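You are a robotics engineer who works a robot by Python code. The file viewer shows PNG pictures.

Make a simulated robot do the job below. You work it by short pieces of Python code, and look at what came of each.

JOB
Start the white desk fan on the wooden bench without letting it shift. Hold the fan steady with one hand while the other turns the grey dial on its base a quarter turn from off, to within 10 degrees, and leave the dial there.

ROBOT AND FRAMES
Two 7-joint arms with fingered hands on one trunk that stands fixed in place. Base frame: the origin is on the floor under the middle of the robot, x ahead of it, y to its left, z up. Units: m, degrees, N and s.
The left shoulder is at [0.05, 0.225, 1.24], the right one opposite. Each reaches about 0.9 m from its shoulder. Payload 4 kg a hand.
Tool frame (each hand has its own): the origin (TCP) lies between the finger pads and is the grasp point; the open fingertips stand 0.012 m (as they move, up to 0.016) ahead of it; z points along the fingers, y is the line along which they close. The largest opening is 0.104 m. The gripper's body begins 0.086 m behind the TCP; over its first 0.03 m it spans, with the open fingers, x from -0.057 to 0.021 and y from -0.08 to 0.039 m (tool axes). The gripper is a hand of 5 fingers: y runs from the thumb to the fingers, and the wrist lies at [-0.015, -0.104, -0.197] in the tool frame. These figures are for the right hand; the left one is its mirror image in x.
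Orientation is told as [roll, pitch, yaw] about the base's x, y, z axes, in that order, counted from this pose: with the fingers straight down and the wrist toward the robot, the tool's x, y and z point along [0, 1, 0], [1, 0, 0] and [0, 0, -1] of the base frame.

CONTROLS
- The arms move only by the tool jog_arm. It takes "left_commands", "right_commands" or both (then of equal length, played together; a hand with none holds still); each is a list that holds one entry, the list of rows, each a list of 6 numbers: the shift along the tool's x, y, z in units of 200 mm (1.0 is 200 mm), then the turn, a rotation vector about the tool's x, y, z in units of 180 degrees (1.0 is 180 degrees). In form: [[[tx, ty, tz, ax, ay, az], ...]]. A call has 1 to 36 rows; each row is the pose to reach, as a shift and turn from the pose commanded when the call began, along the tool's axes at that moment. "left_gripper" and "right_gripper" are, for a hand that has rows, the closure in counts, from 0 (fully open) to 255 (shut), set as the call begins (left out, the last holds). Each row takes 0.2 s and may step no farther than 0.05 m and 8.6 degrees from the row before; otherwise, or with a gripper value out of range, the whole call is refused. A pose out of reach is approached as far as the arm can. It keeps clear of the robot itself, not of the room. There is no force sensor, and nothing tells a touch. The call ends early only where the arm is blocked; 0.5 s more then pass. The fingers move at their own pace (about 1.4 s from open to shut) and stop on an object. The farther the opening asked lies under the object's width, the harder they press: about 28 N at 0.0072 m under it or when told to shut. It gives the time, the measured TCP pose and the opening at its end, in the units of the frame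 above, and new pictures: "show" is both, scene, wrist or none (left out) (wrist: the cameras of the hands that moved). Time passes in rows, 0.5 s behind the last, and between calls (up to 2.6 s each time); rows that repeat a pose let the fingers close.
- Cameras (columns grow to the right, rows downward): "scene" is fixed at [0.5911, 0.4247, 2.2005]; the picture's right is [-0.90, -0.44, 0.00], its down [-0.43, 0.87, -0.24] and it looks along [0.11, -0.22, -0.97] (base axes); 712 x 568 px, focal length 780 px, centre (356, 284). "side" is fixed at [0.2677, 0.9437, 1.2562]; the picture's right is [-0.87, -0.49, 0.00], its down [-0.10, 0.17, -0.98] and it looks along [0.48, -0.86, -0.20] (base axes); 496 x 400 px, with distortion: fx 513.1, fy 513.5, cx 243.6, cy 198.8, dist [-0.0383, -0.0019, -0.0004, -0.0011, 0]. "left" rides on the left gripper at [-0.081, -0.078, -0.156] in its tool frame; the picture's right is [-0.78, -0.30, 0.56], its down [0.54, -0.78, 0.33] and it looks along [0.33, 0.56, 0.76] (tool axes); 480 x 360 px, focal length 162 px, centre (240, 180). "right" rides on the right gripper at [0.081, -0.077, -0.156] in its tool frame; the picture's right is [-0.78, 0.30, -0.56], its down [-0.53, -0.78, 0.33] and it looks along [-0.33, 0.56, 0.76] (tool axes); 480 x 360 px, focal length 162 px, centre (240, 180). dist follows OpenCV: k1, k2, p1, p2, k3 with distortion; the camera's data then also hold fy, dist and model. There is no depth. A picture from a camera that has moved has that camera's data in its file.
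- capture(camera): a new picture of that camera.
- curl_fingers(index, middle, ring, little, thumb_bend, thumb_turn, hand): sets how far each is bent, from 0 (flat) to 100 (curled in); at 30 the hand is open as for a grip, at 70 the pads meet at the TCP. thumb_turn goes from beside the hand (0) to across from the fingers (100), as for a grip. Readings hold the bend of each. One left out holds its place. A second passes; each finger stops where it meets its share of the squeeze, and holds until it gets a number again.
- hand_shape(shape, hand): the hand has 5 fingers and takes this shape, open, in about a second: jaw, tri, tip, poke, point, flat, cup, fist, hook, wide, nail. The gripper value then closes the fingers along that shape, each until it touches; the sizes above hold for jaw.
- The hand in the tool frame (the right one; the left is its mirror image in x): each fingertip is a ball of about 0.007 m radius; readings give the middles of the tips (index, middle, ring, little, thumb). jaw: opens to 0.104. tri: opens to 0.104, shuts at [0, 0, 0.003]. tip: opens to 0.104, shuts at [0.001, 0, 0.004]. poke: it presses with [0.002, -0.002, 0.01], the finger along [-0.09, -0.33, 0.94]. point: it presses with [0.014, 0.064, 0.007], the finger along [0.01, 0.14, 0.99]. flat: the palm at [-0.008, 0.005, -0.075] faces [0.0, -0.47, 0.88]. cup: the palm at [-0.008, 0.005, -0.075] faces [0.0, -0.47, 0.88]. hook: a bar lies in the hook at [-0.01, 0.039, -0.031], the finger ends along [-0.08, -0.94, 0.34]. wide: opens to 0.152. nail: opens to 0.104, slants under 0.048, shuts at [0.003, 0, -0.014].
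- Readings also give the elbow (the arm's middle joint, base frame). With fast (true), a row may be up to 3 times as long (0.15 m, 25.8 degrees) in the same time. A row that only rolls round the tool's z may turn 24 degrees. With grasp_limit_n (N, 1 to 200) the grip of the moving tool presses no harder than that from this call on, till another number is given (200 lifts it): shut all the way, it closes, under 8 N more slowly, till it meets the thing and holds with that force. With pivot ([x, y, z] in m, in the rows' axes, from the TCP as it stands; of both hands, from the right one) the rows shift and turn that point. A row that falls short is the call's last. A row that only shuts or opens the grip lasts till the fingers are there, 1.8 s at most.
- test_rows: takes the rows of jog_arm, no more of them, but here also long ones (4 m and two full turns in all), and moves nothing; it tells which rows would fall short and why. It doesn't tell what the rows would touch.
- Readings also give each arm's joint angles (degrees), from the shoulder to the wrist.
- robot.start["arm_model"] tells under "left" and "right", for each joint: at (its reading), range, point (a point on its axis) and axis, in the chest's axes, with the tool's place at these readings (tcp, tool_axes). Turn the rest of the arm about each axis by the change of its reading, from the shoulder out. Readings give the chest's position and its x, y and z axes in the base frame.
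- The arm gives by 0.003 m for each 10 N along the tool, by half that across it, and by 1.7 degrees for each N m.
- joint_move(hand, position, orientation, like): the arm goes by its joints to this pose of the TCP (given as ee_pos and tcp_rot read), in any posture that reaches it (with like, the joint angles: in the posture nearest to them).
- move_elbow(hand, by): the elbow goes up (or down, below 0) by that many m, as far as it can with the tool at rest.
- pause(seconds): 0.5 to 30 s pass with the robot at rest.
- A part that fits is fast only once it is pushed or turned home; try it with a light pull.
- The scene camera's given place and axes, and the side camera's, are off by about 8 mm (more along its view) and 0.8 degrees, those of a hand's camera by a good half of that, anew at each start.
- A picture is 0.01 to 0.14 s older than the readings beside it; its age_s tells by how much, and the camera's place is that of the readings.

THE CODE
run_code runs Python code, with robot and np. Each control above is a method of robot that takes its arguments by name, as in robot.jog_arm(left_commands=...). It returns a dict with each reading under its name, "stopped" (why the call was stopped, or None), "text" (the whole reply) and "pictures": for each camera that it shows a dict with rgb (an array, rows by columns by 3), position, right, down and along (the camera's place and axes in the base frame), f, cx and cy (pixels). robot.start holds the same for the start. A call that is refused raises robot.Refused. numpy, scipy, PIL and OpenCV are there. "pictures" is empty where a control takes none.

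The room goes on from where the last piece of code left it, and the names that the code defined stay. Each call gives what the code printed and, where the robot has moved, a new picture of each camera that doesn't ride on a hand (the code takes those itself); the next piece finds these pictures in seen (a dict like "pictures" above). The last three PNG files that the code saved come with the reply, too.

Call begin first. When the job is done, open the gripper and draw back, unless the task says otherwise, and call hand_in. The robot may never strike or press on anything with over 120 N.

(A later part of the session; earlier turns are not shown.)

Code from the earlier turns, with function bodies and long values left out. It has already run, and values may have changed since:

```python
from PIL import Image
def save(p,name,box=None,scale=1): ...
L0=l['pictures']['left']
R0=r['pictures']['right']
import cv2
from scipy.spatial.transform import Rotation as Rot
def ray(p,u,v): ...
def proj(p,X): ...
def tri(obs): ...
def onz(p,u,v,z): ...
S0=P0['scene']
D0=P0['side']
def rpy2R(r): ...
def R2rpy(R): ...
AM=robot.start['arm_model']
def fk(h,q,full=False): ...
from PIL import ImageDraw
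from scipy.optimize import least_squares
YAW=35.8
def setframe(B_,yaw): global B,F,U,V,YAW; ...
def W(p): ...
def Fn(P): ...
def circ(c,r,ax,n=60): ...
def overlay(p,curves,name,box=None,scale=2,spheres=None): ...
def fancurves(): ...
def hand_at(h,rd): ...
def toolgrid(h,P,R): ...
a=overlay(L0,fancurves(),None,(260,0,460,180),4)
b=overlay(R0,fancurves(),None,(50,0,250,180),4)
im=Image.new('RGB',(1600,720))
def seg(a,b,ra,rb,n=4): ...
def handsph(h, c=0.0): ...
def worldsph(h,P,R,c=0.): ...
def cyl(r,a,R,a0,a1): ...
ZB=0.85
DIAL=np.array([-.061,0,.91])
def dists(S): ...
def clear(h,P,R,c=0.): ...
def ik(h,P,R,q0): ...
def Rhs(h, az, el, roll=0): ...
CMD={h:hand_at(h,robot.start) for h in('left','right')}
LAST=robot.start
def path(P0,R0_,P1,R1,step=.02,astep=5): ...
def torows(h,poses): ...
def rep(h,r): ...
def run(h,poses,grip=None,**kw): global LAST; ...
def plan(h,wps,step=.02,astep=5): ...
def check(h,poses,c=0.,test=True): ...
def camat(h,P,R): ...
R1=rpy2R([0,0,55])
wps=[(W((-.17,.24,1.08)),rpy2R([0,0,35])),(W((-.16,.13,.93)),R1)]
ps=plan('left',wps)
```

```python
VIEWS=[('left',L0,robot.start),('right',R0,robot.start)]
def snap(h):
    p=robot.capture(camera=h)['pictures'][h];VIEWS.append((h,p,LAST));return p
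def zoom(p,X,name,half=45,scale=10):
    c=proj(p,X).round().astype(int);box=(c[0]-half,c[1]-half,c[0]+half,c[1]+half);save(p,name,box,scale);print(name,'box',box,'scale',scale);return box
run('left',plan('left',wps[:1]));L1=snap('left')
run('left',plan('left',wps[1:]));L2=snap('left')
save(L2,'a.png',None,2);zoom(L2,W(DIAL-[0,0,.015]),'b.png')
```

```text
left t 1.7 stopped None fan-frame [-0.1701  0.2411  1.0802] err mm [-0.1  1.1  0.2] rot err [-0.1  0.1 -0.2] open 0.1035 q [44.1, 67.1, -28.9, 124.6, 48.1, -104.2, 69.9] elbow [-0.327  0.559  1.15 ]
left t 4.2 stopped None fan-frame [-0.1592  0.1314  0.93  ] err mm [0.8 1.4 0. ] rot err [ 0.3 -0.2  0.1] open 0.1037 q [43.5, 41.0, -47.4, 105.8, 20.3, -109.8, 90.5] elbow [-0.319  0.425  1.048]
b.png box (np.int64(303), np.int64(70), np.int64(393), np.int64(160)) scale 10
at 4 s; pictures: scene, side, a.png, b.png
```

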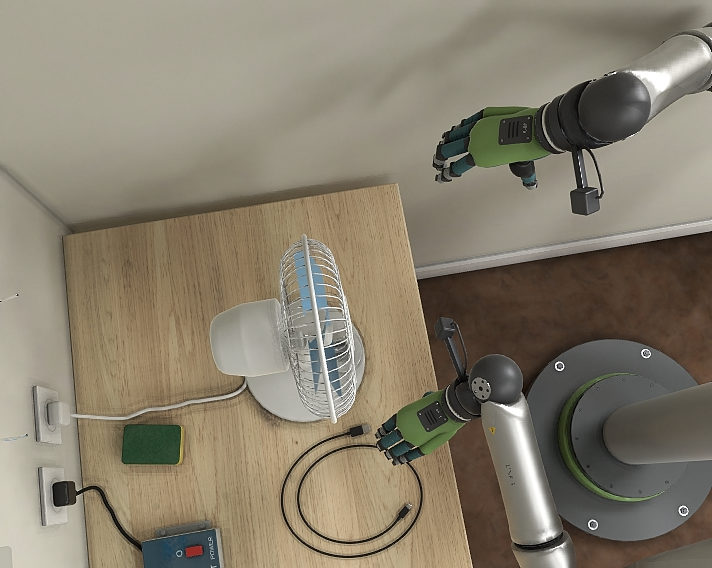

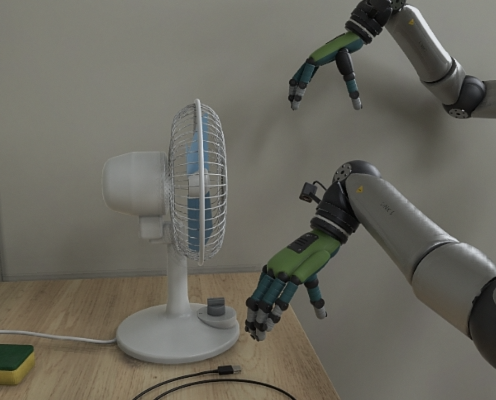

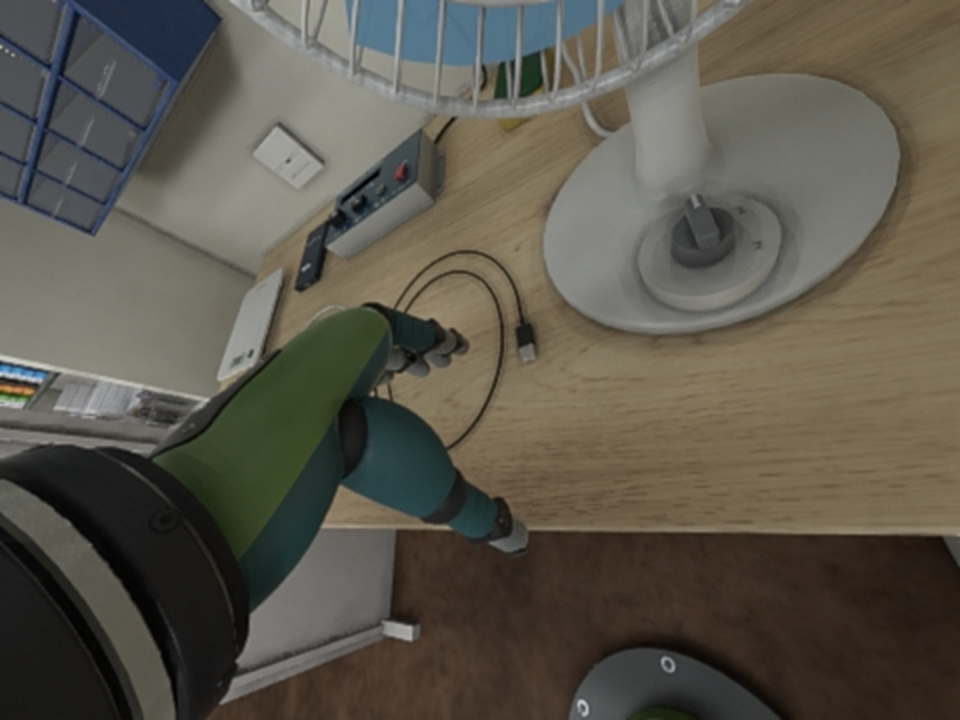

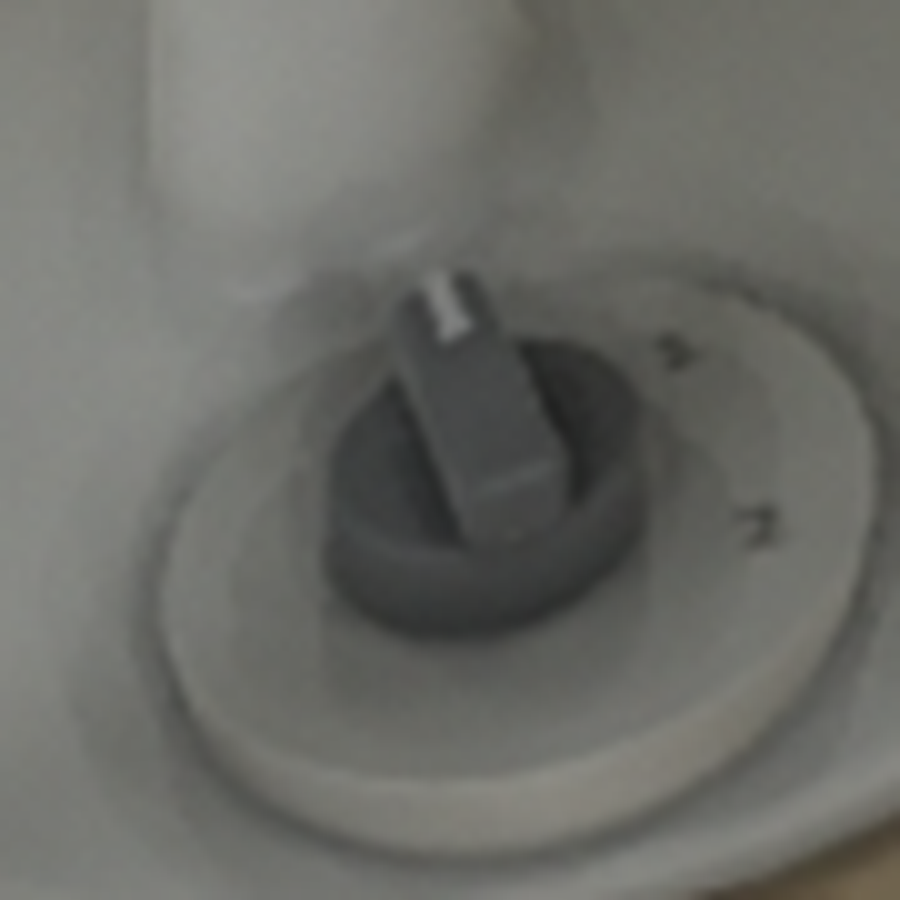

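```python
def rect(p,z,c=None,half=.05,res=700):
    c=DIAL[:2] if c is None else c
    g=np.linspace(half,-half,res);uu,vv=np.meshgrid(g+c[0],g+c[1],indexing='ij')
    X=W(np.c_[uu.ravel(),vv.ravel(),np.full(uu.size,z)]);d=X-p['position'];zz=d@p['along']
    mx=(p['cx']+p['f']*(d@p['right'])/zz-.5).reshape(res,res).astype(np.float32);my=(p['cy']+p['f']*(d@p['down'])/zz-.5).reshape(res,res).astype(np.float32)
    return cv2.remap(np.asarray(p['rgb']).astype(np.uint8),mx,my,cv2.INTER_CUBIC)
w3=[(W((-.12,.10,.90)),rpy2R([0,0,55]))]
ps=plan('left',w3);check('left',ps,test=False)
w4=[(W((-.12,.20,.90)),rpy2R([0,0,35]))]
check('left',plan('left',w3+w4),test=False)
Image.fromarray(rect(L2,.884)).save('a.png')
```

```text
3 rows; min clear {'cage': 0.04, 'motor': 0.118, 'stem': 0.099, 'base': 0.029, 'pod': 0.068, 'dial': 0.089, 'bench': 0.038, 'wall': 0.285}
ik err 0.0 q [  46.   36.  -50.   93.   18. -102.   88.] elbow [-0.315  0.393  1.047] min elbow v 0.393
9 rows; min clear {'cage': 0.04, 'motor': 0.118, 'stem': 0.099, 'base': 0.029, 'pod': 0.068, 'dial': 0.089, 'bench': 0.038, 'wall': 0.285}
ik err 0.0 q [ 36.  58. -45. 108.  29. -82.  74.] elbow [-0.335  0.528  1.089] min elbow v 0.393
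at 4 s; pictures: a.png
```

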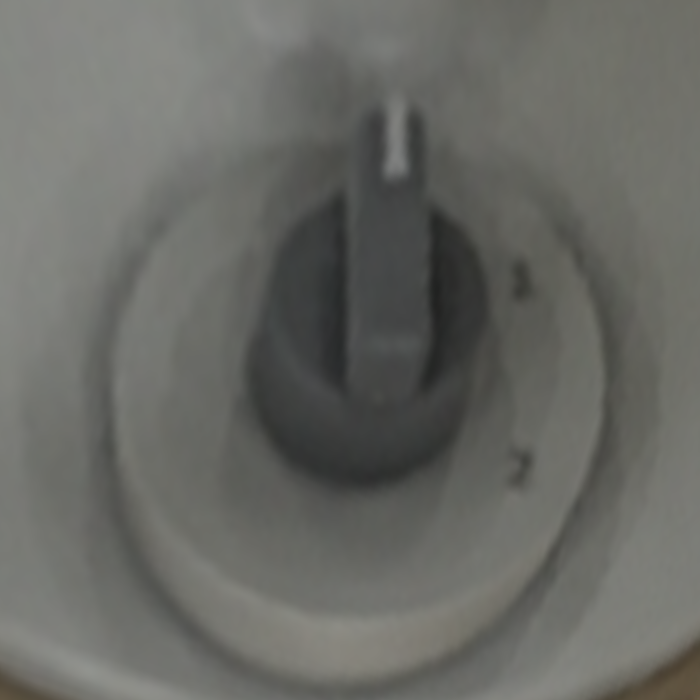

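```python
w3=[(W((-.125,.105,.91)),rpy2R([0,0,55]))]
run('left',plan('left',w3));L3=snap('left')
w4=[(W((-.11,.25,.91)),rpy2R([0,0,15]))]
ps=plan('left',w4);check('left',ps,test=False)
run('left',ps);L4=snap('left')
zoom(L3,W(DIAL-[0,0,.015]),'a.png');zoom(L4,W(DIAL-[0,0,.015]),'b.png');save(L4,'c.png',None,2)
```

```text
left t 5.2 stopped None fan-frame [-0.1243  0.106   0.9101] err mm [0.7 1.  0.1] rot err [ 0.3 -0.1  0. ] open 0.1037 q [46.0, 36.6, -48.6, 94.7, 18.1, -103.7, 87.6] elbow [-0.315  0.398  1.048]
9 rows; min clear {'cage': 0.046, 'motor': 0.129, 'stem': 0.115, 'base': 0.047, 'pod': 0.086, 'dial': 0.105, 'bench': 0.048, 'wall': 0.311}
ik err 0.0 q [ 30.  73. -43. 108.  43. -60.  54.] elbow [-0.355  0.592  1.146] min elbow v 0.423
left t 7.5 stopped None fan-frame [-0.1096  0.2507  0.9087] err mm [ 0.4  0.7 -1.3] rot err [ 0.1 -0.1 -0.2] open 0.1037 q [29.8, 72.8, -42.4, 108.4, 42.8, -59.3, 53.9] elbow [-0.356  0.589  1.144]
a.png box (np.int64(284), np.int64(94), np.int64(374), np.int64(184)) scale 10
b.png box (np.int64(305), np.int64(-11), np.int64(395), np.int64(79)) scale 10
at 7 s; pictures: scene, side, a.png, b.png, c.png
```

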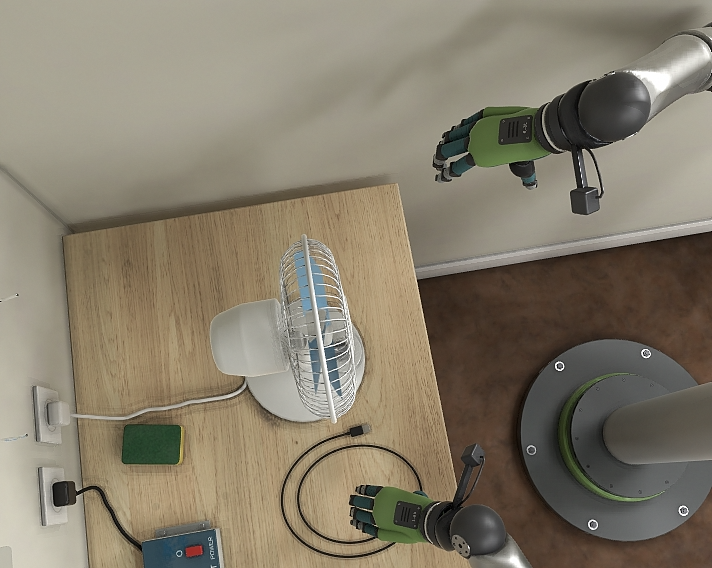

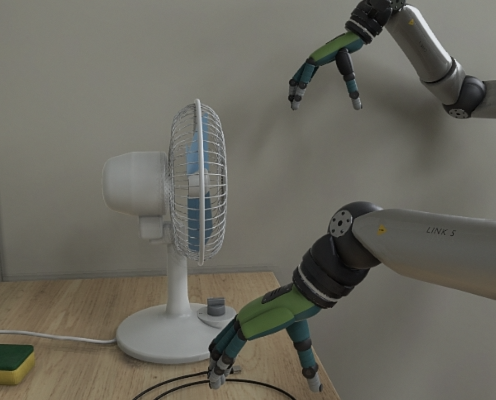

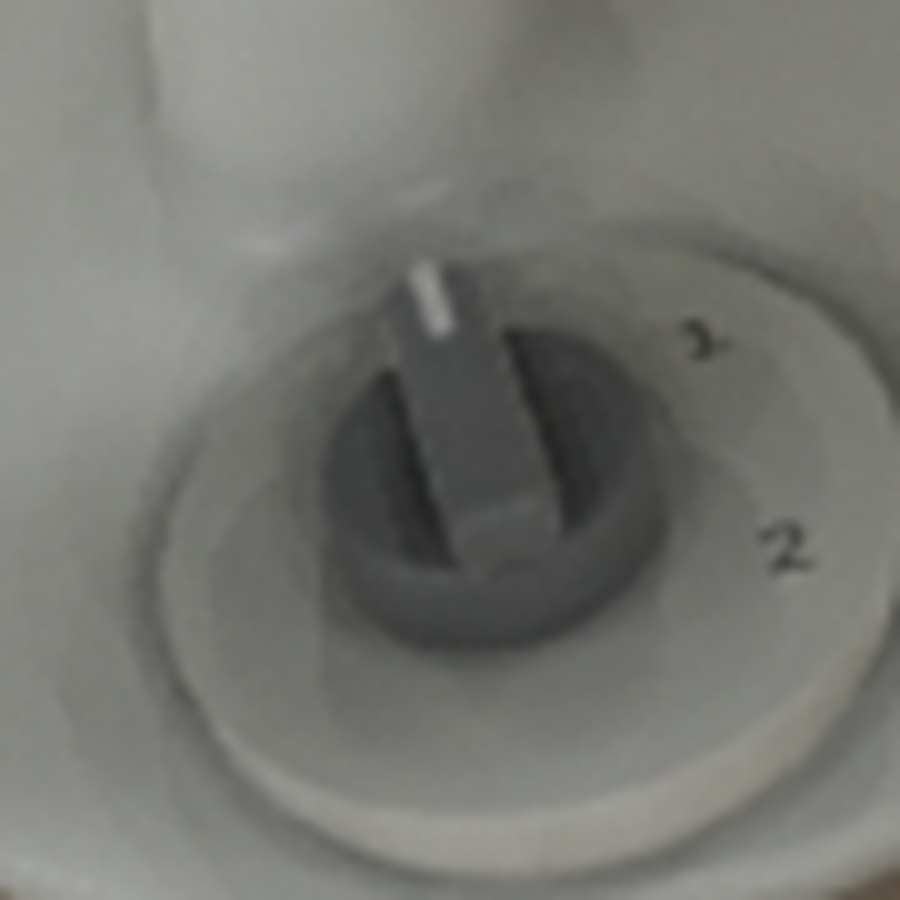

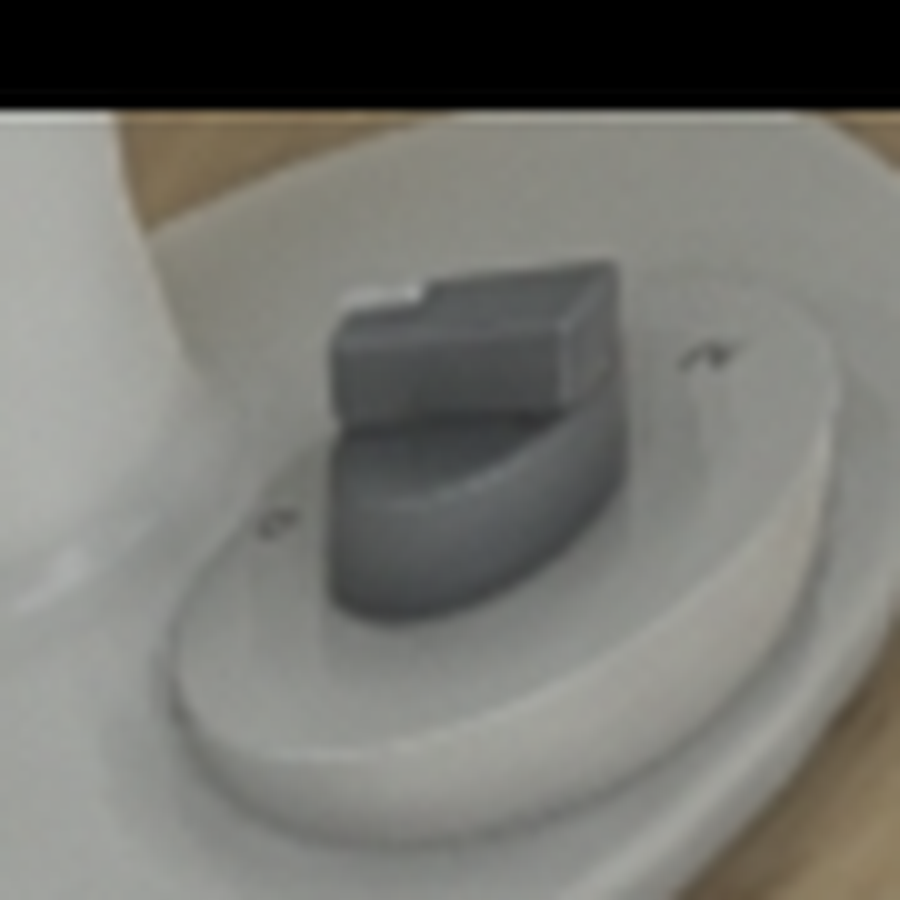

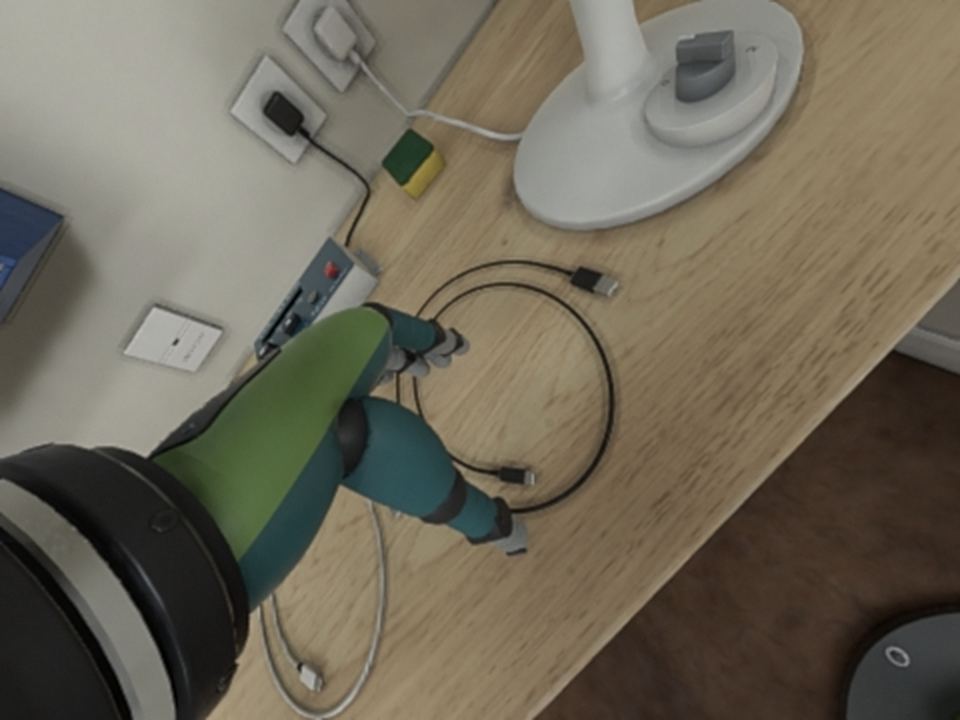

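```python
b2=(303,70);b3=(284,94);b4=(305,-11)
def o(p,b,x,y,s=10): return (p,b[0]+x/s,b[1]+y/s)
pts={'mark2':[o(L2,b2,760,527),o(L3,b3,787,548),o(L4,b4,708,355)],
'ptr_in':[o(L2,b2,455,335),o(L3,b3,440,335),o(L4,b4,425,294)],
'ptr_out':[o(L2,b2,432,272),o(L3,b3,422,260),o(L4,b4,342,300)],
'ribFL':[o(L2,b2,466,497),o(L3,b3,452,525),o(L4,b4,562,320)],
'ribFR':[o(L2,b2,563,460),o(L3,b3,553,492),o(L4,b4,615,262)],
'ribFLb':[o(L2,b2,468,547),o(L3,b3,460,568),o(L4,b4,568,408)],
'mark1':[o(L2,b2,677,350),o(L3,b3,702,340)]}
for k,ob in pts.items():
    X,res=tri(ob);print(k,Fn(X).round(4),res)
print('m0',Fn(onz(*o(L4,b4,278,523),.884)))
```

```text
mark2 [-0.077  -0.025   0.8836] [[0.4, -0.8], [-1.1, -0.6], [1.3, 0.4]]
ptr_in [-0.0584 -0.0019  0.9112] [[0.2, -0.6], [-0.4, -0.1], [0.5, 0.3]]
ptr_out [-0.0481 -0.0023  0.9109] [[0.2, -0.8], [-0.6, -0.4], [0.9, 0.6]]
ribFL [-0.0779  0.0022  0.9097] [[0.3, -1.0], [-1.0, -0.7], [1.5, 0.7]]
ribFR [-0.0774 -0.0066  0.9087] [[0.2, -0.7], [-0.9, -0.7], [1.2, 0.5]]
ribFLb [-0.0782  0.0024  0.9007] [[0.3, -0.6], [-0.7, -0.3], [0.9, 0.4]]
mark1 [-0.0493 -0.0257  0.8812] [[0.3, 0.1], [-0.4, -0.2]]
m0 [-0.03478107 -0.00240986  0.884     ]
at 7 s; pictures: none, as the robot has not moved
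```

```python
DIAL=np.array([-.063,-.002,.91])
rng=np.random.default_rng(0)
def bestik(h,P,R,n=6):
    rg=np.array(AM[h]['range']);out=[]
    for i in range(n):
        q0=np.array(LAST[h+'_joint angles']) if i==0 else rg[:,0]+(rg[:,1]-rg[:,0])*rng.uniform(.2,.8,7)
        q,e=ik(h,P,R,q0);out.append((round(e,0),i,q))
        if e<.5:break
    return min(out,key=lambda x:x[:2])
for el in (20,35,50):
  for az in (-70,-60,-45,-30,-15,-5,5):
    R=Rhs('right',az,el);P=W(DIAL-[0,0,.014]);e,i,q=bestik('right',P,R,3)
    wr=P+R@np.array([-.015,-.104,-.197]);c=clear('right',P,R,.6)
    print(el,az,'wristdist',np.linalg.norm(wr-[.05,-.225,1.24]).round(3),'err',e,i,q.round(),'elb',Fn(fk('right',q,True)[2][3]).round(2),{k:c[k] for k in('cage','stem','base','pod','bench')})
```

```text
20 -70 wristdist 0.722 err 31.0 1 [  66.  -19. -118.    7.   24.   32.  147.] elb [-0.56 -0.06  1.1 ] {'cage': 0.057, 'stem': 0.009, 'base': -0.026, 'pod': -0.016, 'bench': 0.0}
20 -60 wristdist 0.696 err 12.0 1 [ 60. -22. -24.   7. 106. -28. -27.] elb [-0.56 -0.05  1.09] {'cage': 0.059, 'stem': 0.011, 'base': -0.025, 'pod': -0.016, 'bench': 0.0}
20 -45 wristdist 0.669 err 0.0 0 [  56.  -13.  -70.   29. -109.   -1. -124.] elb [-0.58 -0.08  1.06] {'cage': 0.063, 'stem': 0.016, 'base': -0.023, 'pod': -0.016, 'bench': 0.0}
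20 -30 wristdist 0.658 err 25.0 0 [  42.  -22.  -25.   34. -163.    5. -116.] elb [-0.6  -0.02  1.01] {'cage': 0.068, 'stem': 0.023, 'base': -0.021, 'pod': -0.016, 'bench': 0.0}
20 -15 wristdist 0.665 err 0.0 1 [  64.  -21. -112.   32.   -7.  -45. -171.] elb [-0.55 -0.05  1.1 ] {'cage': 0.071, 'stem': 0.03, 'base': -0.019, 'pod': -0.016, 'bench': 0.0}
20 -5 wristdist 0.679 err 17.0 1 [  64.  -22. -110.   34.   -5.  -54. -171.] elb [-0.55 -0.04  1.09] {'cage': 0.073, 'stem': 0.035, 'base': -0.018, 'pod': -0.016, 'bench': 0.0}
20 5 wristdist 0.7 err 34.0 1 [ 57. -22. -90.  35. 162.  60.  -1.] elb [-0.57 -0.03  1.07] {'cage': 0.075, 'stem': 0.038, 'base': -0.017, 'pod': -0.016, 'bench': 0.0}
35 -70 wristdist 0.706 err 20.0 2 [ 65. -22. -40.   7.  95. -31. -13.] elb [-0.55 -0.06  1.12] {'cage': 0.037, 'stem': 0.008, 'base': -0.016, 'pod': -0.013, 'bench': 0.008}
35 -60 wristdist 0.684 err 2.0 1 [ 65. -22. -67.   7. 119. -22.  -6.] elb [-0.55 -0.05  1.11] {'cage': 0.043, 'stem': 0.01, 'base': -0.015, 'pod': -0.013, 'bench': 0.008}
35 -45 wristdist 0.661 err 0.0 0 [  52.  -17.  -46.   35. -157.   22. -110.] elb [-0.58 -0.06  1.05] {'cage': 0.049, 'stem': 0.015, 'base': -0.013, 'pod': -0.013, 'bench': 0.008}
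35 -30 wristdist 0.654 err 0.0 0 [  73.  -16. -116.   39. -163.   31.  -18.] elb [-0.55 -0.09  1.14] {'cage': 0.055, 'stem': 0.022, 'base': -0.011, 'pod': -0.013, 'bench': 0.008}
35 -15 wristdist 0.664 err 0.0 2 [ 58. -22. -78.  33. -10. -47. 148.] elb [-0.56 -0.04  1.08] {'cage': 0.061, 'stem': 0.029, 'base': -0.009, 'pod': -0.013, 'bench': 0.008}
35 -5 wristdist 0.679 err 17.0 1 [ 62. -22. -90.  35.  -1. -56. 158.] elb [-0.55 -0.04  1.09] {'cage': 0.052, 'stem': 0.034, 'base': -0.008, 'pod': -0.013, 'bench': 0.008}
35 5 wristdist 0.7 err 39.0 0 [  69.  -22. -106.   39. -163.   62.  -11.] elb [-0.54 -0.05  1.12] {'cage': 0.038, 'stem': 0.038, 'base': -0.008, 'pod': -0.013, 'bench': 0.008}
50 -70 wristdist 0.699 err 14.0 1 [ 71. -22. -90.   9. 118. -27.   5.] elb [-0.54 -0.05  1.13] {'cage': 0.017, 'stem': 0.007, 'base': -0.008, 'pod': -0.01, 'bench': 0.018}
50 -60 wristdist 0.682 err 1.0 0 [  70.  -22.  -89.   13.  -82.   23. -150.] elb [-0.54 -0.05  1.13] {'cage': 0.023, 'stem': 0.01, 'base': -0.007, 'pod': -0.01, 'bench': 0.018}
50 -45 wristdist 0.668 err 0.0 0 [  61.  -19.  -62.   30. -155.   33. -100.] elb [-0.56 -0.06  1.09] {'cage': 0.028, 'stem': 0.014, 'base': -0.005, 'pod': -0.01, 'bench': 0.018}
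50 -30 wristdist 0.667 err 0.0 0 [  65.  -21.  -79.   30. -163.   42.  -67.] elb [-0.55 -0.05  1.11] {'cage': 0.034, 'stem': 0.021, 'base': -0.003, 'pod': -0.01, 'bench': 0.018}
50 -15 wristdist 0.68 err 15.0 0 [  67.  -22.  -90.   33. -162.   53.  -46.] elb [-0.55 -0.05  1.12] {'cage': 0.02, 'stem': 0.028, 'base': -0.001, 'pod': -0.01, 'bench': 0.018}
50 -5 wristdist 0.696 err 31.0 0 [  67.  -22.  -91.   36. -163.   60.  -38.] elb [-0.55 -0.05  1.12] {'cage': 0.007, 'stem': 0.033, 'base': -0.0, 'pod': -0.01, 'bench': 0.018}
50 5 wristdist 0.717 err 48.0 0 [  67.  -22.  -91.   37. -163.   66.  -31.] elb [-0.55 -0.05  1.12] {'cage': -0.007, 'stem': 0.038, 'base': 0.0, 'pod': -0.01, 'bench': 0.018}
at 7 s; pictures: none, as the robot has not moved
```

```python
import time
t0=time.time()
for el in (0,10,20):
  for az in (75,90,105,120):
    R=Rhs('left',az,el);P=W((0.003,0,.95));e,i,q=bestik('left',P,R,2)
    c=clear('left',P,R,.4)
    print('L',el,az,'err',e,i,q.round(),'elb',Fn(fk('left',q,True)[2][3]).round(2),{k:c[k] for k in('cage','motor','base','dial','bench')})
for name,q0 in (('A',[60,-18,-65,35,-150,22,-100]),('B',[60,-18,-65,35,20,-22,90])):
  for el in (30,40,48):
    s=''
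    for az in range(-65,-5,5):
        q,e=ik('right',W(DIAL-[0,0,.016]),Rhs('right',az,el),q0);s+=' %d:%.0f'%(az,e)
        if az in(-50,-20): s+=str(q.round().astype(int))
    print(name,el,s)
print(time.time()-t0)
```

```text
L 0 75 err 0.0 0 [25. 18. -9. 68. 48. -2. 62.] elb [-0.42  0.36  0.95] {'cage': 0.02, 'motor': 0.033, 'base': 0.018, 'dial': 0.029, 'bench': 0.035}
L 0 90 err 0.0 0 [ 44.  40. -57.  58.  47.  18. 103.] elb [-0.32  0.42  1.05] {'cage': 0.02, 'motor': 0.033, 'base': 0.018, 'dial': 0.031, 'bench': 0.035}
L 0 105 err 0.0 0 [ 56.  37. -77.  39.  25.  39. 137.] elb [-0.29  0.38  1.08] {'cage': 0.021, 'motor': 0.033, 'base': 0.018, 'dial': 0.032, 'bench': 0.035}
L 0 120 err 15.0 0 [ 59.  21. -11.   7. 120. -67. -24.] elb [-0.3   0.29  1.09] {'cage': 0.022, 'motor': 0.032, 'base': 0.018, 'dial': 0.035, 'bench': 0.035}
L 10 75 err 0.0 0 [ 25.  15.  -3.  73.  26. -16.  73.] elb [-0.42  0.34  0.94] {'cage': 0.012, 'motor': 0.029, 'base': 0.021, 'dial': 0.031, 'bench': 0.051}
L 10 90 err 0.0 0 [ 46.  43. -59.  64.  56.   7.  91.] elb [-0.31  0.43  1.06] {'cage': 0.012, 'motor': 0.028, 'base': 0.021, 'dial': 0.03, 'bench': 0.051}
L 10 105 err 0.0 0 [ 39.  20.   0.  47.  96. -46.  -1.] elb [-0.35  0.34  1.  ] {'cage': 0.01, 'motor': 0.026, 'base': 0.021, 'dial': 0.031, 'bench': 0.051}
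L 10 120 err 5.0 0 [ 62.  21. -10.   7. 109. -66. -24.] elb [-0.29  0.29  1.1 ] {'cage': 0.022, 'motor': 0.024, 'base': 0.021, 'dial': 0.034, 'bench': 0.051}
L 20 75 err 0.0 0 [ 27.  20.  -9.  77.  14. -28.  86.] elb [-0.4   0.36  0.96] {'cage': -0.002, 'motor': 0.024, 'base': 0.026, 'dial': 0.031, 'bench': 0.054}
L 20 90 err 0.0 0 [ 36.  36. -32.  69.  63. -17.  59.] elb [-0.34  0.42  1.02] {'cage': -0.01, 'motor': 0.021, 'base': 0.026, 'dial': 0.03, 'bench': 0.054}
L 20 105 err 0.0 0 [ 40.  26. -11.  53.  89. -42.  10.] elb [-0.34  0.36  1.01] {'cage': -0.013, 'motor': 0.017, 'base': 0.026, 'dial': 0.031, 'bench': 0.054}
L 20 120 err 0.0 0 [ 56.  22.  -3.  22.  92. -63. -15.] elb [-0.3   0.31  1.08] {'cage': 0.001, 'motor': 0.015, 'base': 0.026, 'dial': 0.034, 'bench': 0.054}
A 30  -65:21 -60:10 -55:0 -50:0[  57  -15  -62   28 -114   12 -133] -45:0 -40:7 -35:9 -30:1 -25:0 -20:0[  74  -21 -126   37 -163   40    0] -15:4 -10:12
A 40  -65:11 -60:1 -55:0 -50:0[  60  -15  -65   30 -135   21 -114] -45:0 -40:0 -35:0 -30:0 -25:0 -20:0[  68  -21 -102   33 -163   44  -32] -15:5 -10:13
A 48  -65:8 -60:1 -55:0 -50:0[  62  -18  -65   27 -141   28 -112] -45:0 -40:0 -35:0 -30:0 -25:0 -20:6[  67  -22  -90   31 -162   48  -49] -15:13 -10:21
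B 30  -65:14 -60:5 -55:0 -50:0[ 57 -15 -62  28  66 -12  47] -45:0 -40:0 -35:0 -30:0 -25:0 -20:0[ 52 -20 -65  37 -24 -38 145] -15:0 -10:6
B 40  -65:9 -60:1 -55:0 -50:0[ 60 -15 -65  30  45 -21  67] -45:0 -40:0 -35:0 -30:0 -25:0 -20:0[ 57 -22 -67  33  -9 -44 132] -15:4 -10:12
B 48  -65:8 -60:1 -55:0 -50:0[ 62 -18 -63  27  38 -28  67] -45:0 -40:0 -35:0 -30:0 -25:0 -20:6[ 67 -22 -90  31  18 -48 131] -15:13 -10:21
18.70401120185852
at 7 s; pictures: none, as the robot has not moved
```

```python
def jcheck(h,q0,q1):
    m={};ev=[];tp=[]
    for t in np.linspace(0,1,25):
        P,R,pts,_=fk(h,np.array(q0)*(1-t)+np.array(q1)*t,True);c=clear(h,P,R)
        for k in c:m[k]=min(m.get(k,9),c[k])
        ev.append(Fn(pts[3]));tp.append(Fn(P))
    print(m,'elbow v',np.array(ev)[::4,1].round(3),'tcp range',np.min(tp,0).round(2),np.max(tp,0).round(2))
Pw=W((-.25,-.03,1.03));Rw=Rhs('right',-40,40)
for q0 in ([40,-10,-50,80,30,-40,80],[50,-5,-60,80,60,-30,60]):
    qw,e=ik('right',Pw,Rw,q0);print(qw.round(),e)
    jcheck('right',LAST['right_joint angles'],qw)
print(Fn(LAST['right_elbow']))
```

```text
[ 38.   7. -45. 106.  12. -70.  87.] 0.00016689427076341828
{'cage': 0.08, 'motor': 0.165, 'stem': 0.179, 'base': 0.188, 'pod': 0.181, 'dial': 0.179, 'bench': 0.15, 'wall': 0.107} elbow v [-0.258 -0.251 -0.24  -0.225 -0.205 -0.18  -0.152] tcp range [-0.29 -0.14  1.03] [-0.19  0.07  1.39]
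[ 41.  10. -49. 106.  13. -69.  92.] 0.0003385470994191173
{'cage': 0.08, 'motor': 0.163, 'stem': 0.178, 'base': 0.188, 'pod': 0.181, 'dial': 0.179, 'bench': 0.15, 'wall': 0.107} elbow v [-0.258 -0.253 -0.245 -0.232 -0.216 -0.196 -0.172] tcp range [-0.29 -0.14  1.03] [-0.19  0.07  1.38]
[-0.63449728 -0.25885256  1.2535    ]
at 7 s; pictures: none, as the robot has not moved
```

```python
Pw=W((-.30,-.04,1.03));qw,e=ik('right',Pw,Rw,[38,7,-45,106,12,-70,87]);print(qw.round(),e);jcheck('right',LAST['right_joint angles'],qw)
r=robot.joint_move(hand='right',position=Pw.tolist(),orientation=R2rpy(Rw).tolist(),like=qw.tolist());LAST=r;CMD['right']=(Pw,Rw);rep('right',r)
R1=snap('right')
r=robot.hand_shape(shape='tip',hand='right');LAST=r;print(r['right_bend'],r['right_fingertips'],r['right_opening'])
R2=snap('right');save(R2,'a.png',None,2)
```

```text
[ 33.  13. -44. 116.  13. -73.  88.] 2.9004275031765573e-05
{'cage': 0.119, 'motor': 0.206, 'stem': 0.225, 'base': 0.223, 'pod': 0.219, 'dial': 0.22, 'bench': 0.222, 'wall': 0.107} elbow v [-0.258 -0.255 -0.247 -0.235 -0.217 -0.194 -0.168] tcp range [-0.3  -0.14  1.03] [-0.23  0.07  1.39]
right t 11.0 stopped stopped (right hand): the arm was blocked; the commanded pose is now the measured one fan-frame [-0.2661  0.0368  1.3263] err mm [ 33.9  76.8 296.3] rot err [76.7 15.3 15.4] open 0.1038 q [75.6, 18.5, -54.2, 93.8, -78.3, 46.4, -55.8] elbow [-0.66  -0.269  1.165]
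[30.0, 90.0, 92.0, 93.0, 30.0, 97.0] [[0.0003, 0.0572, 0.0029], [-0.0084, -0.003, -0.0426], [-0.0259, -0.0077, -0.05], [-0.0374, -0.0092, -0.0568], [0.0004, -0.0595, 0.0021]] 0.1036
at 12 s; pictures: scene, side, a.png
```

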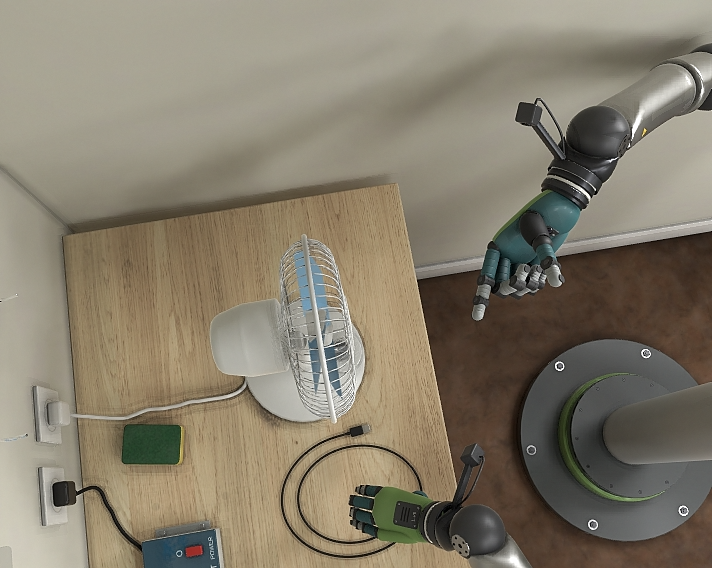

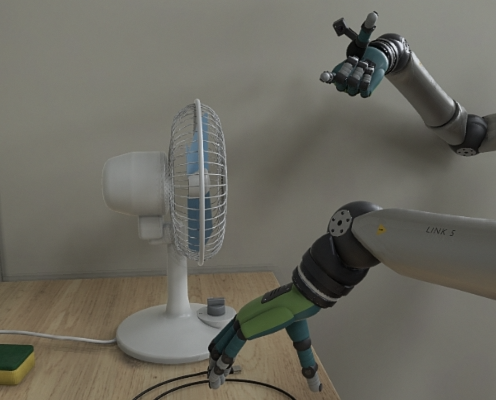

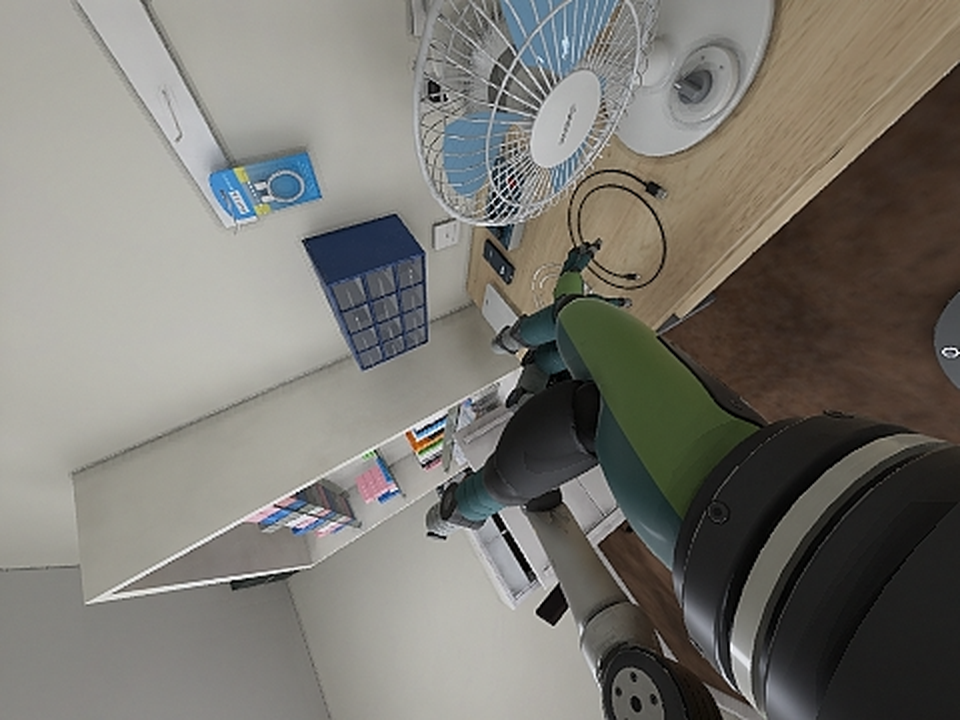

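```python
print(VIEWS[-2][2]['text'])
CMD['right']=hand_at('right',LAST)
def swivel(h,q):
    P,R,pts,_=fk(h,q,True);s=pts[1];w=pts[5];e=pts[3];ax=(w-s)/np.linalg.norm(w-s)
    for a in range(-60,61,15):
        print(a,Fn(s+Rot.from_rotvec(ax*np.radians(a)).apply(e-s)).round(3))
    print('wrist',Fn(w).round(3))
swivel('right',LAST['right_joint angles'])
save(seen['scene'],'a.png',(480,0,712,200),4)
# wall plane from the bench top edge and the skirting
for uv in [(420,279),(560,256),(700,233)]: print([Fn(onz(S0,*uv,z)).round(3) for z in (0,)])
print(Fn(onz(S0,420,268,0.08)),Fn(onz(S0,700,222,0.08)))
```

```text
time_s: 11.0
left_ee_pos: [0.5207, 0.4227, 0.9091]
left_tcp_rot: [0.0, -0.1, 14.9]
left_opening: 0.1037
left_shape: jaw
left_bend: [30.0, 30.0, 30.0, 30.0, 30.0, 97.0]
left_fingertips: [[-0.0058, 0.0579, 0.0024], [0.0115, 0.0591, 0.0043], [0.0277, 0.0597, -0.0008], [0.0423, 0.057, -0.0189], [0.0, -0.0587, 0.0021]]
left_joint angles: [29.8, 72.8, -42.4, 108.4, 42.9, -59.5, 54.0]
left_elbow: [0.1225, 0.5523, 1.1441]
right_ee_pos: [0.5187, 0.1572, 1.3263]
right_tcp_rot: [120.8, 50.5, 41.2]
right_opening: 0.1038
right_shape: jaw
right_bend: [30.0, 30.0, 30.0, 30.0, 30.0, 97.0]
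right_fingertips: [[0.0064, 0.0585, 0.0034], [-0.0115, 0.0591, 0.0043], [-0.0277, 0.0591, 0.0], [-0.0428, 0.0576, -0.0192], [0.0004, -0.0595, 0.0021]]
right_joint angles: [75.6, 18.5, -54.2, 93.8, -78.3, 46.4, -55.8]
right_elbow: [0.3781, -0.3211, 1.1651]
chest position: [-0.0004, -0.0009, 1.2408]
chest axes: [[1.0, 0.0, 0.0001], [0.0, 1.0, -0.0001], [-0.0001, 0.0001, 1.0]]
stopped (right hand): the arm was blocked; the commanded pose is now the measured one
-60 [-0.704 -0.265  1.397]
-45 [-0.699 -0.288  1.341]
-30 [-0.69  -0.297  1.281]
-15 [-0.676 -0.291  1.222]
0 [-0.659 -0.269  1.168]
15 [-0.639 -0.235  1.121]
30 [-0.618 -0.189  1.086]
45 [-0.598 -0.135  1.065]
60 [-0.579 -0.077  1.06 ]
wrist [-0.405 -0.138  1.334]
[array([-0.328, -0.31 ,  0.   ])]
[array([-0.745, -0.31 ,  0.   ])]
[array([-1.169, -0.31 ,  0.   ])]
[-0.32377614 -0.32242181  0.08      ] [-1.13753139 -0.32277643  0.08      ]
at 12 s; pictures: a.png
```

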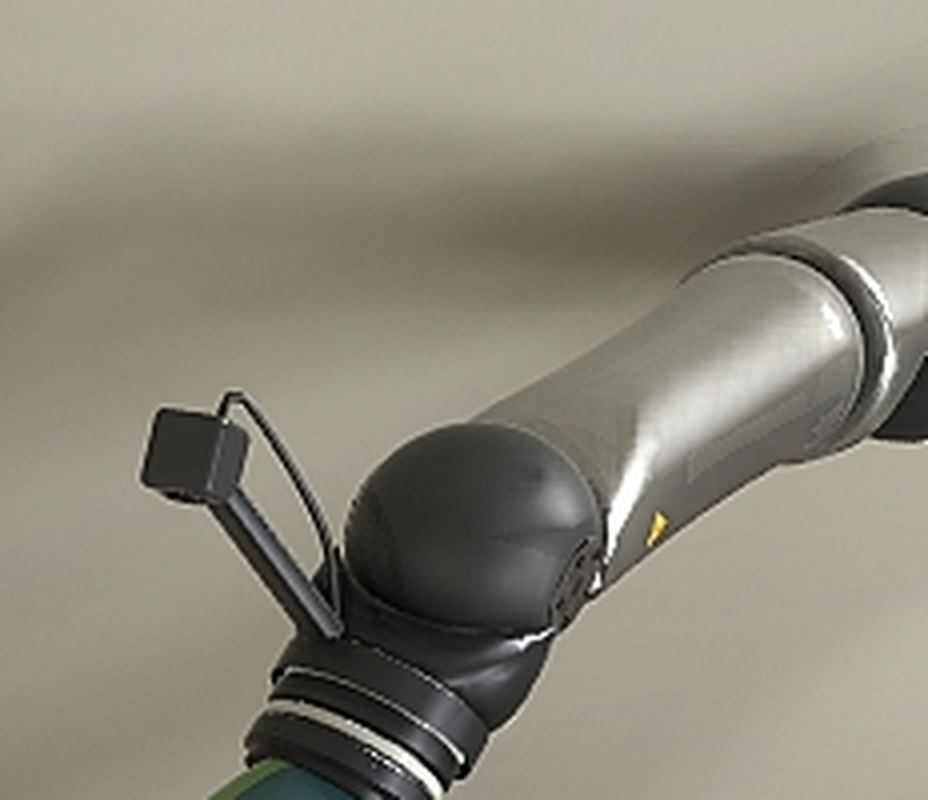

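```python
r=robot.move_elbow(hand='right',by=-0.09);LAST=r;rep('right',r)
swivel('right',LAST['right_joint angles'])
```

```text
right t 13.2 stopped None fan-frame [-0.266   0.0364  1.3259] err mm [ 0.1 -0.4 -0.4] rot err [0. 0. 0.] open 0.1041 q [59.6, -0.3, -26.7, 93.8, -101.7, 72.3, -55.9] elbow [-0.61  -0.171  1.079]
-60 [-0.686 -0.297  1.262]
-45 [-0.671 -0.285  1.204]
-30 [-0.652 -0.259  1.152]
-15 [-0.632 -0.221  1.109]
0 [-0.611 -0.172  1.078]
15 [-0.591 -0.117  1.062]
30 [-0.574 -0.058  1.062]
45 [-0.56  -0.     1.076]
60 [-0.55   0.052  1.106]
wrist [-0.405 -0.138  1.334]
at 13 s; pictures: scene, side
```

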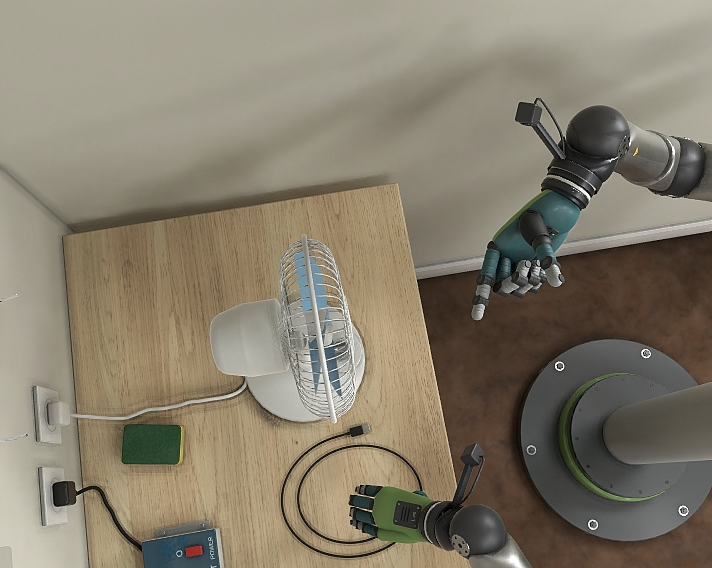

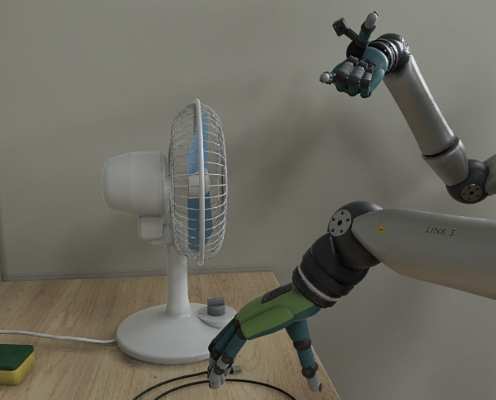

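```python
Pw=W((-.24,-.03,1.0));qw,e=ik('right',Pw,Rw,[30,-5,-30,100,12,-70,70]);print(qw.round(),e,Fn(fk('right',qw,True)[2][3]))
qa=np.array(LAST['right_joint angles']);qm=np.array([40,-3,-28,110,-20,0,20.])
jcheck('right',qa,qm);jcheck('right',qm,qw)
QS=[qa+(qm-qa)*t for t in np.arange(1,25)/24]+[qm+(qw-qm)*t for t in np.arange(1,21)/20]
PS=[fk('right',q) for q in QS]
prev=CMD['right'];mx=[]
for p in PS: mx.append((np.linalg.norm(p[0]-prev[0]),np.degrees(Rot.from_matrix(prev[1].T@p[1]).magnitude())));prev=p
print(np.max(mx,0))
SL=worldsph('left',*CMD['left'])
def hh(Sa,Sb): return (np.linalg.norm(Sa[:,None,:3]-Sb[None,:,:3],axis=2)-Sa[:,None,3]-Sb[None,:,3]).min()
print('hand-hand',min(hh(worldsph('right',*p),SL) for p in PS))
check('right',PS[:24])
```

```text
[ 27.  -4. -33. 102.   5. -67.  71.] 3.870911293934315e-05 [-0.70810504 -0.06843617  0.9367469 ]
{'cage': 0.154, 'motor': 0.244, 'stem': 0.296, 'base': 0.397, 'pod': 0.383, 'dial': 0.368, 'bench': 0.408, 'wall': 0.133} elbow v [-0.172 -0.164 -0.156 -0.146 -0.137 -0.126 -0.116] tcp range [-0.32 -0.06  1.33] [-0.27  0.05  1.44]
{'cage': 0.09, 'motor': 0.172, 'stem': 0.174, 'base': 0.159, 'pod': 0.155, 'dial': 0.154, 'bench': 0.115, 'wall': 0.157} elbow v [-0.116 -0.108 -0.101 -0.093 -0.085 -0.077 -0.068] tcp range [-0.3  -0.08  1.  ] [-0.21 -0.03  1.4 ]
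[0.02189832 7.66164433]
hand-hand 0.17209316481669076
24 rows; min clear {'cage': 0.164, 'motor': 0.253, 'stem': 0.306, 'base': 0.41, 'pod': 0.396, 'dial': 0.381, 'bench': 0.416, 'wall': 0.135}
ik err 0.0 q [ 33. -21. -15. 110. -97.  20.  84.] elbow [-0.638 -0.007  0.977] min elbow v -0.162
every row is in reach
right fingertips at the last pose, as now bent (base frame): [[0.525, 0.066, 1.451], [0.515, 0.03, 1.381], [0.516, 0.012, 1.38], [0.515, -0.001, 1.38], [0.575, 0.056, 1.345]]
at 13 s; pictures: scene, side
```

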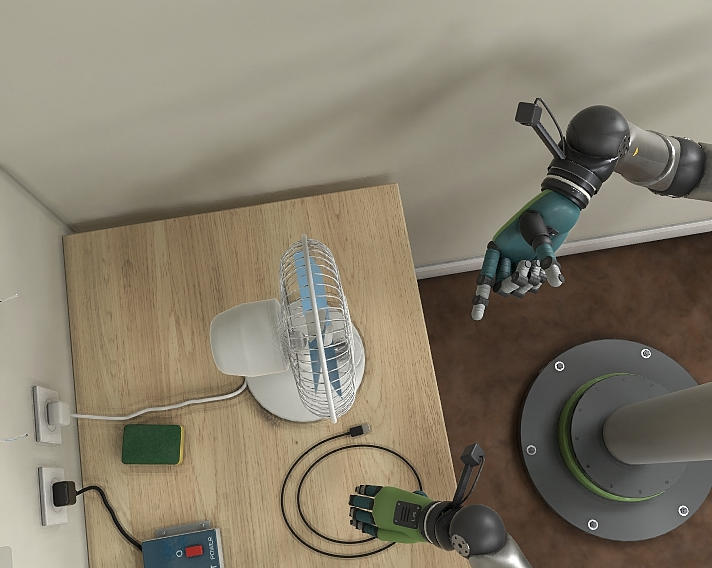

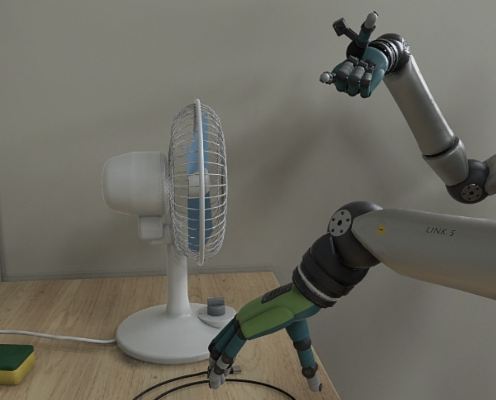

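```python
def simq(h,poses,q):
    out=[]
    for P,R in poses: q,e=ik(h,P,R,q);out.append((q,e,Fn(fk(h,q,True)[2][3])))
    return out
def jposes(h,qs,maxa=7):
    out=[]
    for a,b in zip(qs[:-1],qs[1:]):
        a=np.array(a,float);b=np.array(b,float)
        for n in range(2,80):
            ps=[fk(h,a+(b-a)*t) for t in np.arange(n+1)/n]
            if max(np.degrees(Rot.from_matrix(x[1].T@y[1]).magnitude()) for x,y in zip(ps,ps[1:]))<maxa and max(np.linalg.norm(x[0]-y[0]) for x,y in zip(ps,ps[1:]))<.03:break
        out+=ps[1:]
    return out
qs=[qa,[42,0,-28,108,0,55,0],[35,-3,-30,108,0,-45,30],qw]
for a,b in zip(qs[:-1],qs[1:]): jcheck('right',a,b)
PS=jposes('right',qs);print(len(PS),'hand-hand',min(hh(worldsph('right',*p),SL) for p in PS))
for i,(q,e,el) in enumerate(simq('right',PS,qa)):
    if i%4==3 or i==len(PS)-1: print(i,q.round(),round(e,1),el.round(2),Fn(PS[i][0]).round(2))
```

```text
{'cage': 0.154, 'motor': 0.244, 'stem': 0.296, 'base': 0.397, 'pod': 0.383, 'dial': 0.368, 'bench': 0.408, 'wall': 0.133} elbow v [-0.172 -0.167 -0.162 -0.156 -0.15  -0.143 -0.136] tcp range [-0.48 -0.01  1.33] [-0.27  0.07  1.44]
{'cage': 0.116, 'motor': 0.207, 'stem': 0.25, 'base': 0.305, 'pod': 0.293, 'dial': 0.283, 'bench': 0.37, 'wall': 0.164} elbow v [-0.136 -0.131 -0.125 -0.119 -0.113 -0.107 -0.102] tcp range [-0.48 -0.08  1.19] [-0.22 -0.01  1.45]
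{'cage': 0.094, 'motor': 0.175, 'stem': 0.175, 'base': 0.159, 'pod': 0.155, 'dial': 0.154, 'bench': 0.115, 'wall': 0.162} elbow v [-0.102 -0.096 -0.091 -0.085 -0.08  -0.074 -0.068] tcp range [-0.24 -0.08  1.  ] [-0.22 -0.03  1.19]
47 hand-hand 0.17209316481669076
3 [ 54.  -5. -22.  96. -88.  74. -45.] 0.0 [-0.61 -0.14  1.05] [-0.31  0.07  1.35]
7 [ 49.  -9. -19.  99. -74.  75. -32.] 0.0 [-0.61 -0.11  1.03] [-0.36  0.07  1.38]
11 [ 45. -13. -16. 102. -60.  74. -16.] 0.0 [-0.62 -0.08  1.01] [-0.41  0.06  1.41]
15 [ 41. -16. -14. 104. -47.  70.   0.] 0.0 [-0.62 -0.06  1.  ] [-0.44  0.04  1.43]
19 [ 37. -18. -14. 107. -34.  64.  16.] 0.0 [-0.63 -0.03  0.99] [-0.47  0.01  1.44]
23 [ 35. -17. -15. 108. -31.  47.  29.] 0.0 [-0.64 -0.03  0.98] [-0.43 -0.02  1.44]
27 [ 35.  -9. -22. 108. -34.  20.  40.] 0.0 [-0.66 -0.07  0.97] [-0.33 -0.04  1.41]
31 [ 40.   2. -32. 108. -27.  -9.  49.] 0.0 [-0.68 -0.14  0.98] [-0.26 -0.06  1.34]
35 [ 43.   8. -40. 108. -11. -34.  50.] 0.0 [-0.69 -0.17  1.  ] [-0.23 -0.08  1.24]
39 [ 40.   6. -40. 107.  -1. -50.  54.] 0.0 [-0.69 -0.15  0.98] [-0.22 -0.07  1.14]
43 [ 33.   0. -37. 104.   4. -60.  64.] 0.0 [-0.7  -0.11  0.95] [-0.23 -0.05  1.06]
46 [ 27.  -4. -34. 102.   6. -67.  72.] 0.0 [-0.71 -0.07  0.94] [-0.24 -0.03  1.  ]
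at 13 s; pictures: none, as the robot has not moved
```

```python
def guarded(h,poses,chunk=4,vmin=-.20):
    for i in range(0,len(poses),chunk):
        r=run(h,poses[i:i+chunk]);P,R=hand_at(h,r)
        if r['stopped'] or Fn(r[h+'_elbow'])[1]<vmin or np.linalg.norm(P-CMD[h][0])>.006:
            print('HALT at',i+chunk);return i+chunk
    return len(poses)
k=guarded('right',PS[:32])
```

```text
right t 14.3 stopped None fan-frame [-0.3139  0.0671  1.3527] err mm [0.4 1.  1.3] rot err [ 0.3  0.1 -0.1] open 0.1041 q [59.4, 5.1, -33.0, 96.7, -77.3, 62.4, -46.6] elbow [-0.63  -0.197  1.078]
right t 15.6 stopped None fan-frame [-0.3636  0.0759  1.3779] err mm [-1.2  1.6 -1.1] rot err [0.1 0.1 0.2] open 0.1041 q [60.1, 10.5, -39.7, 99.1, -49.6, 54.4, -44.0] elbow [-0.647 -0.218  1.081]
HALT at 8
at 16 s; pictures: scene, side
```

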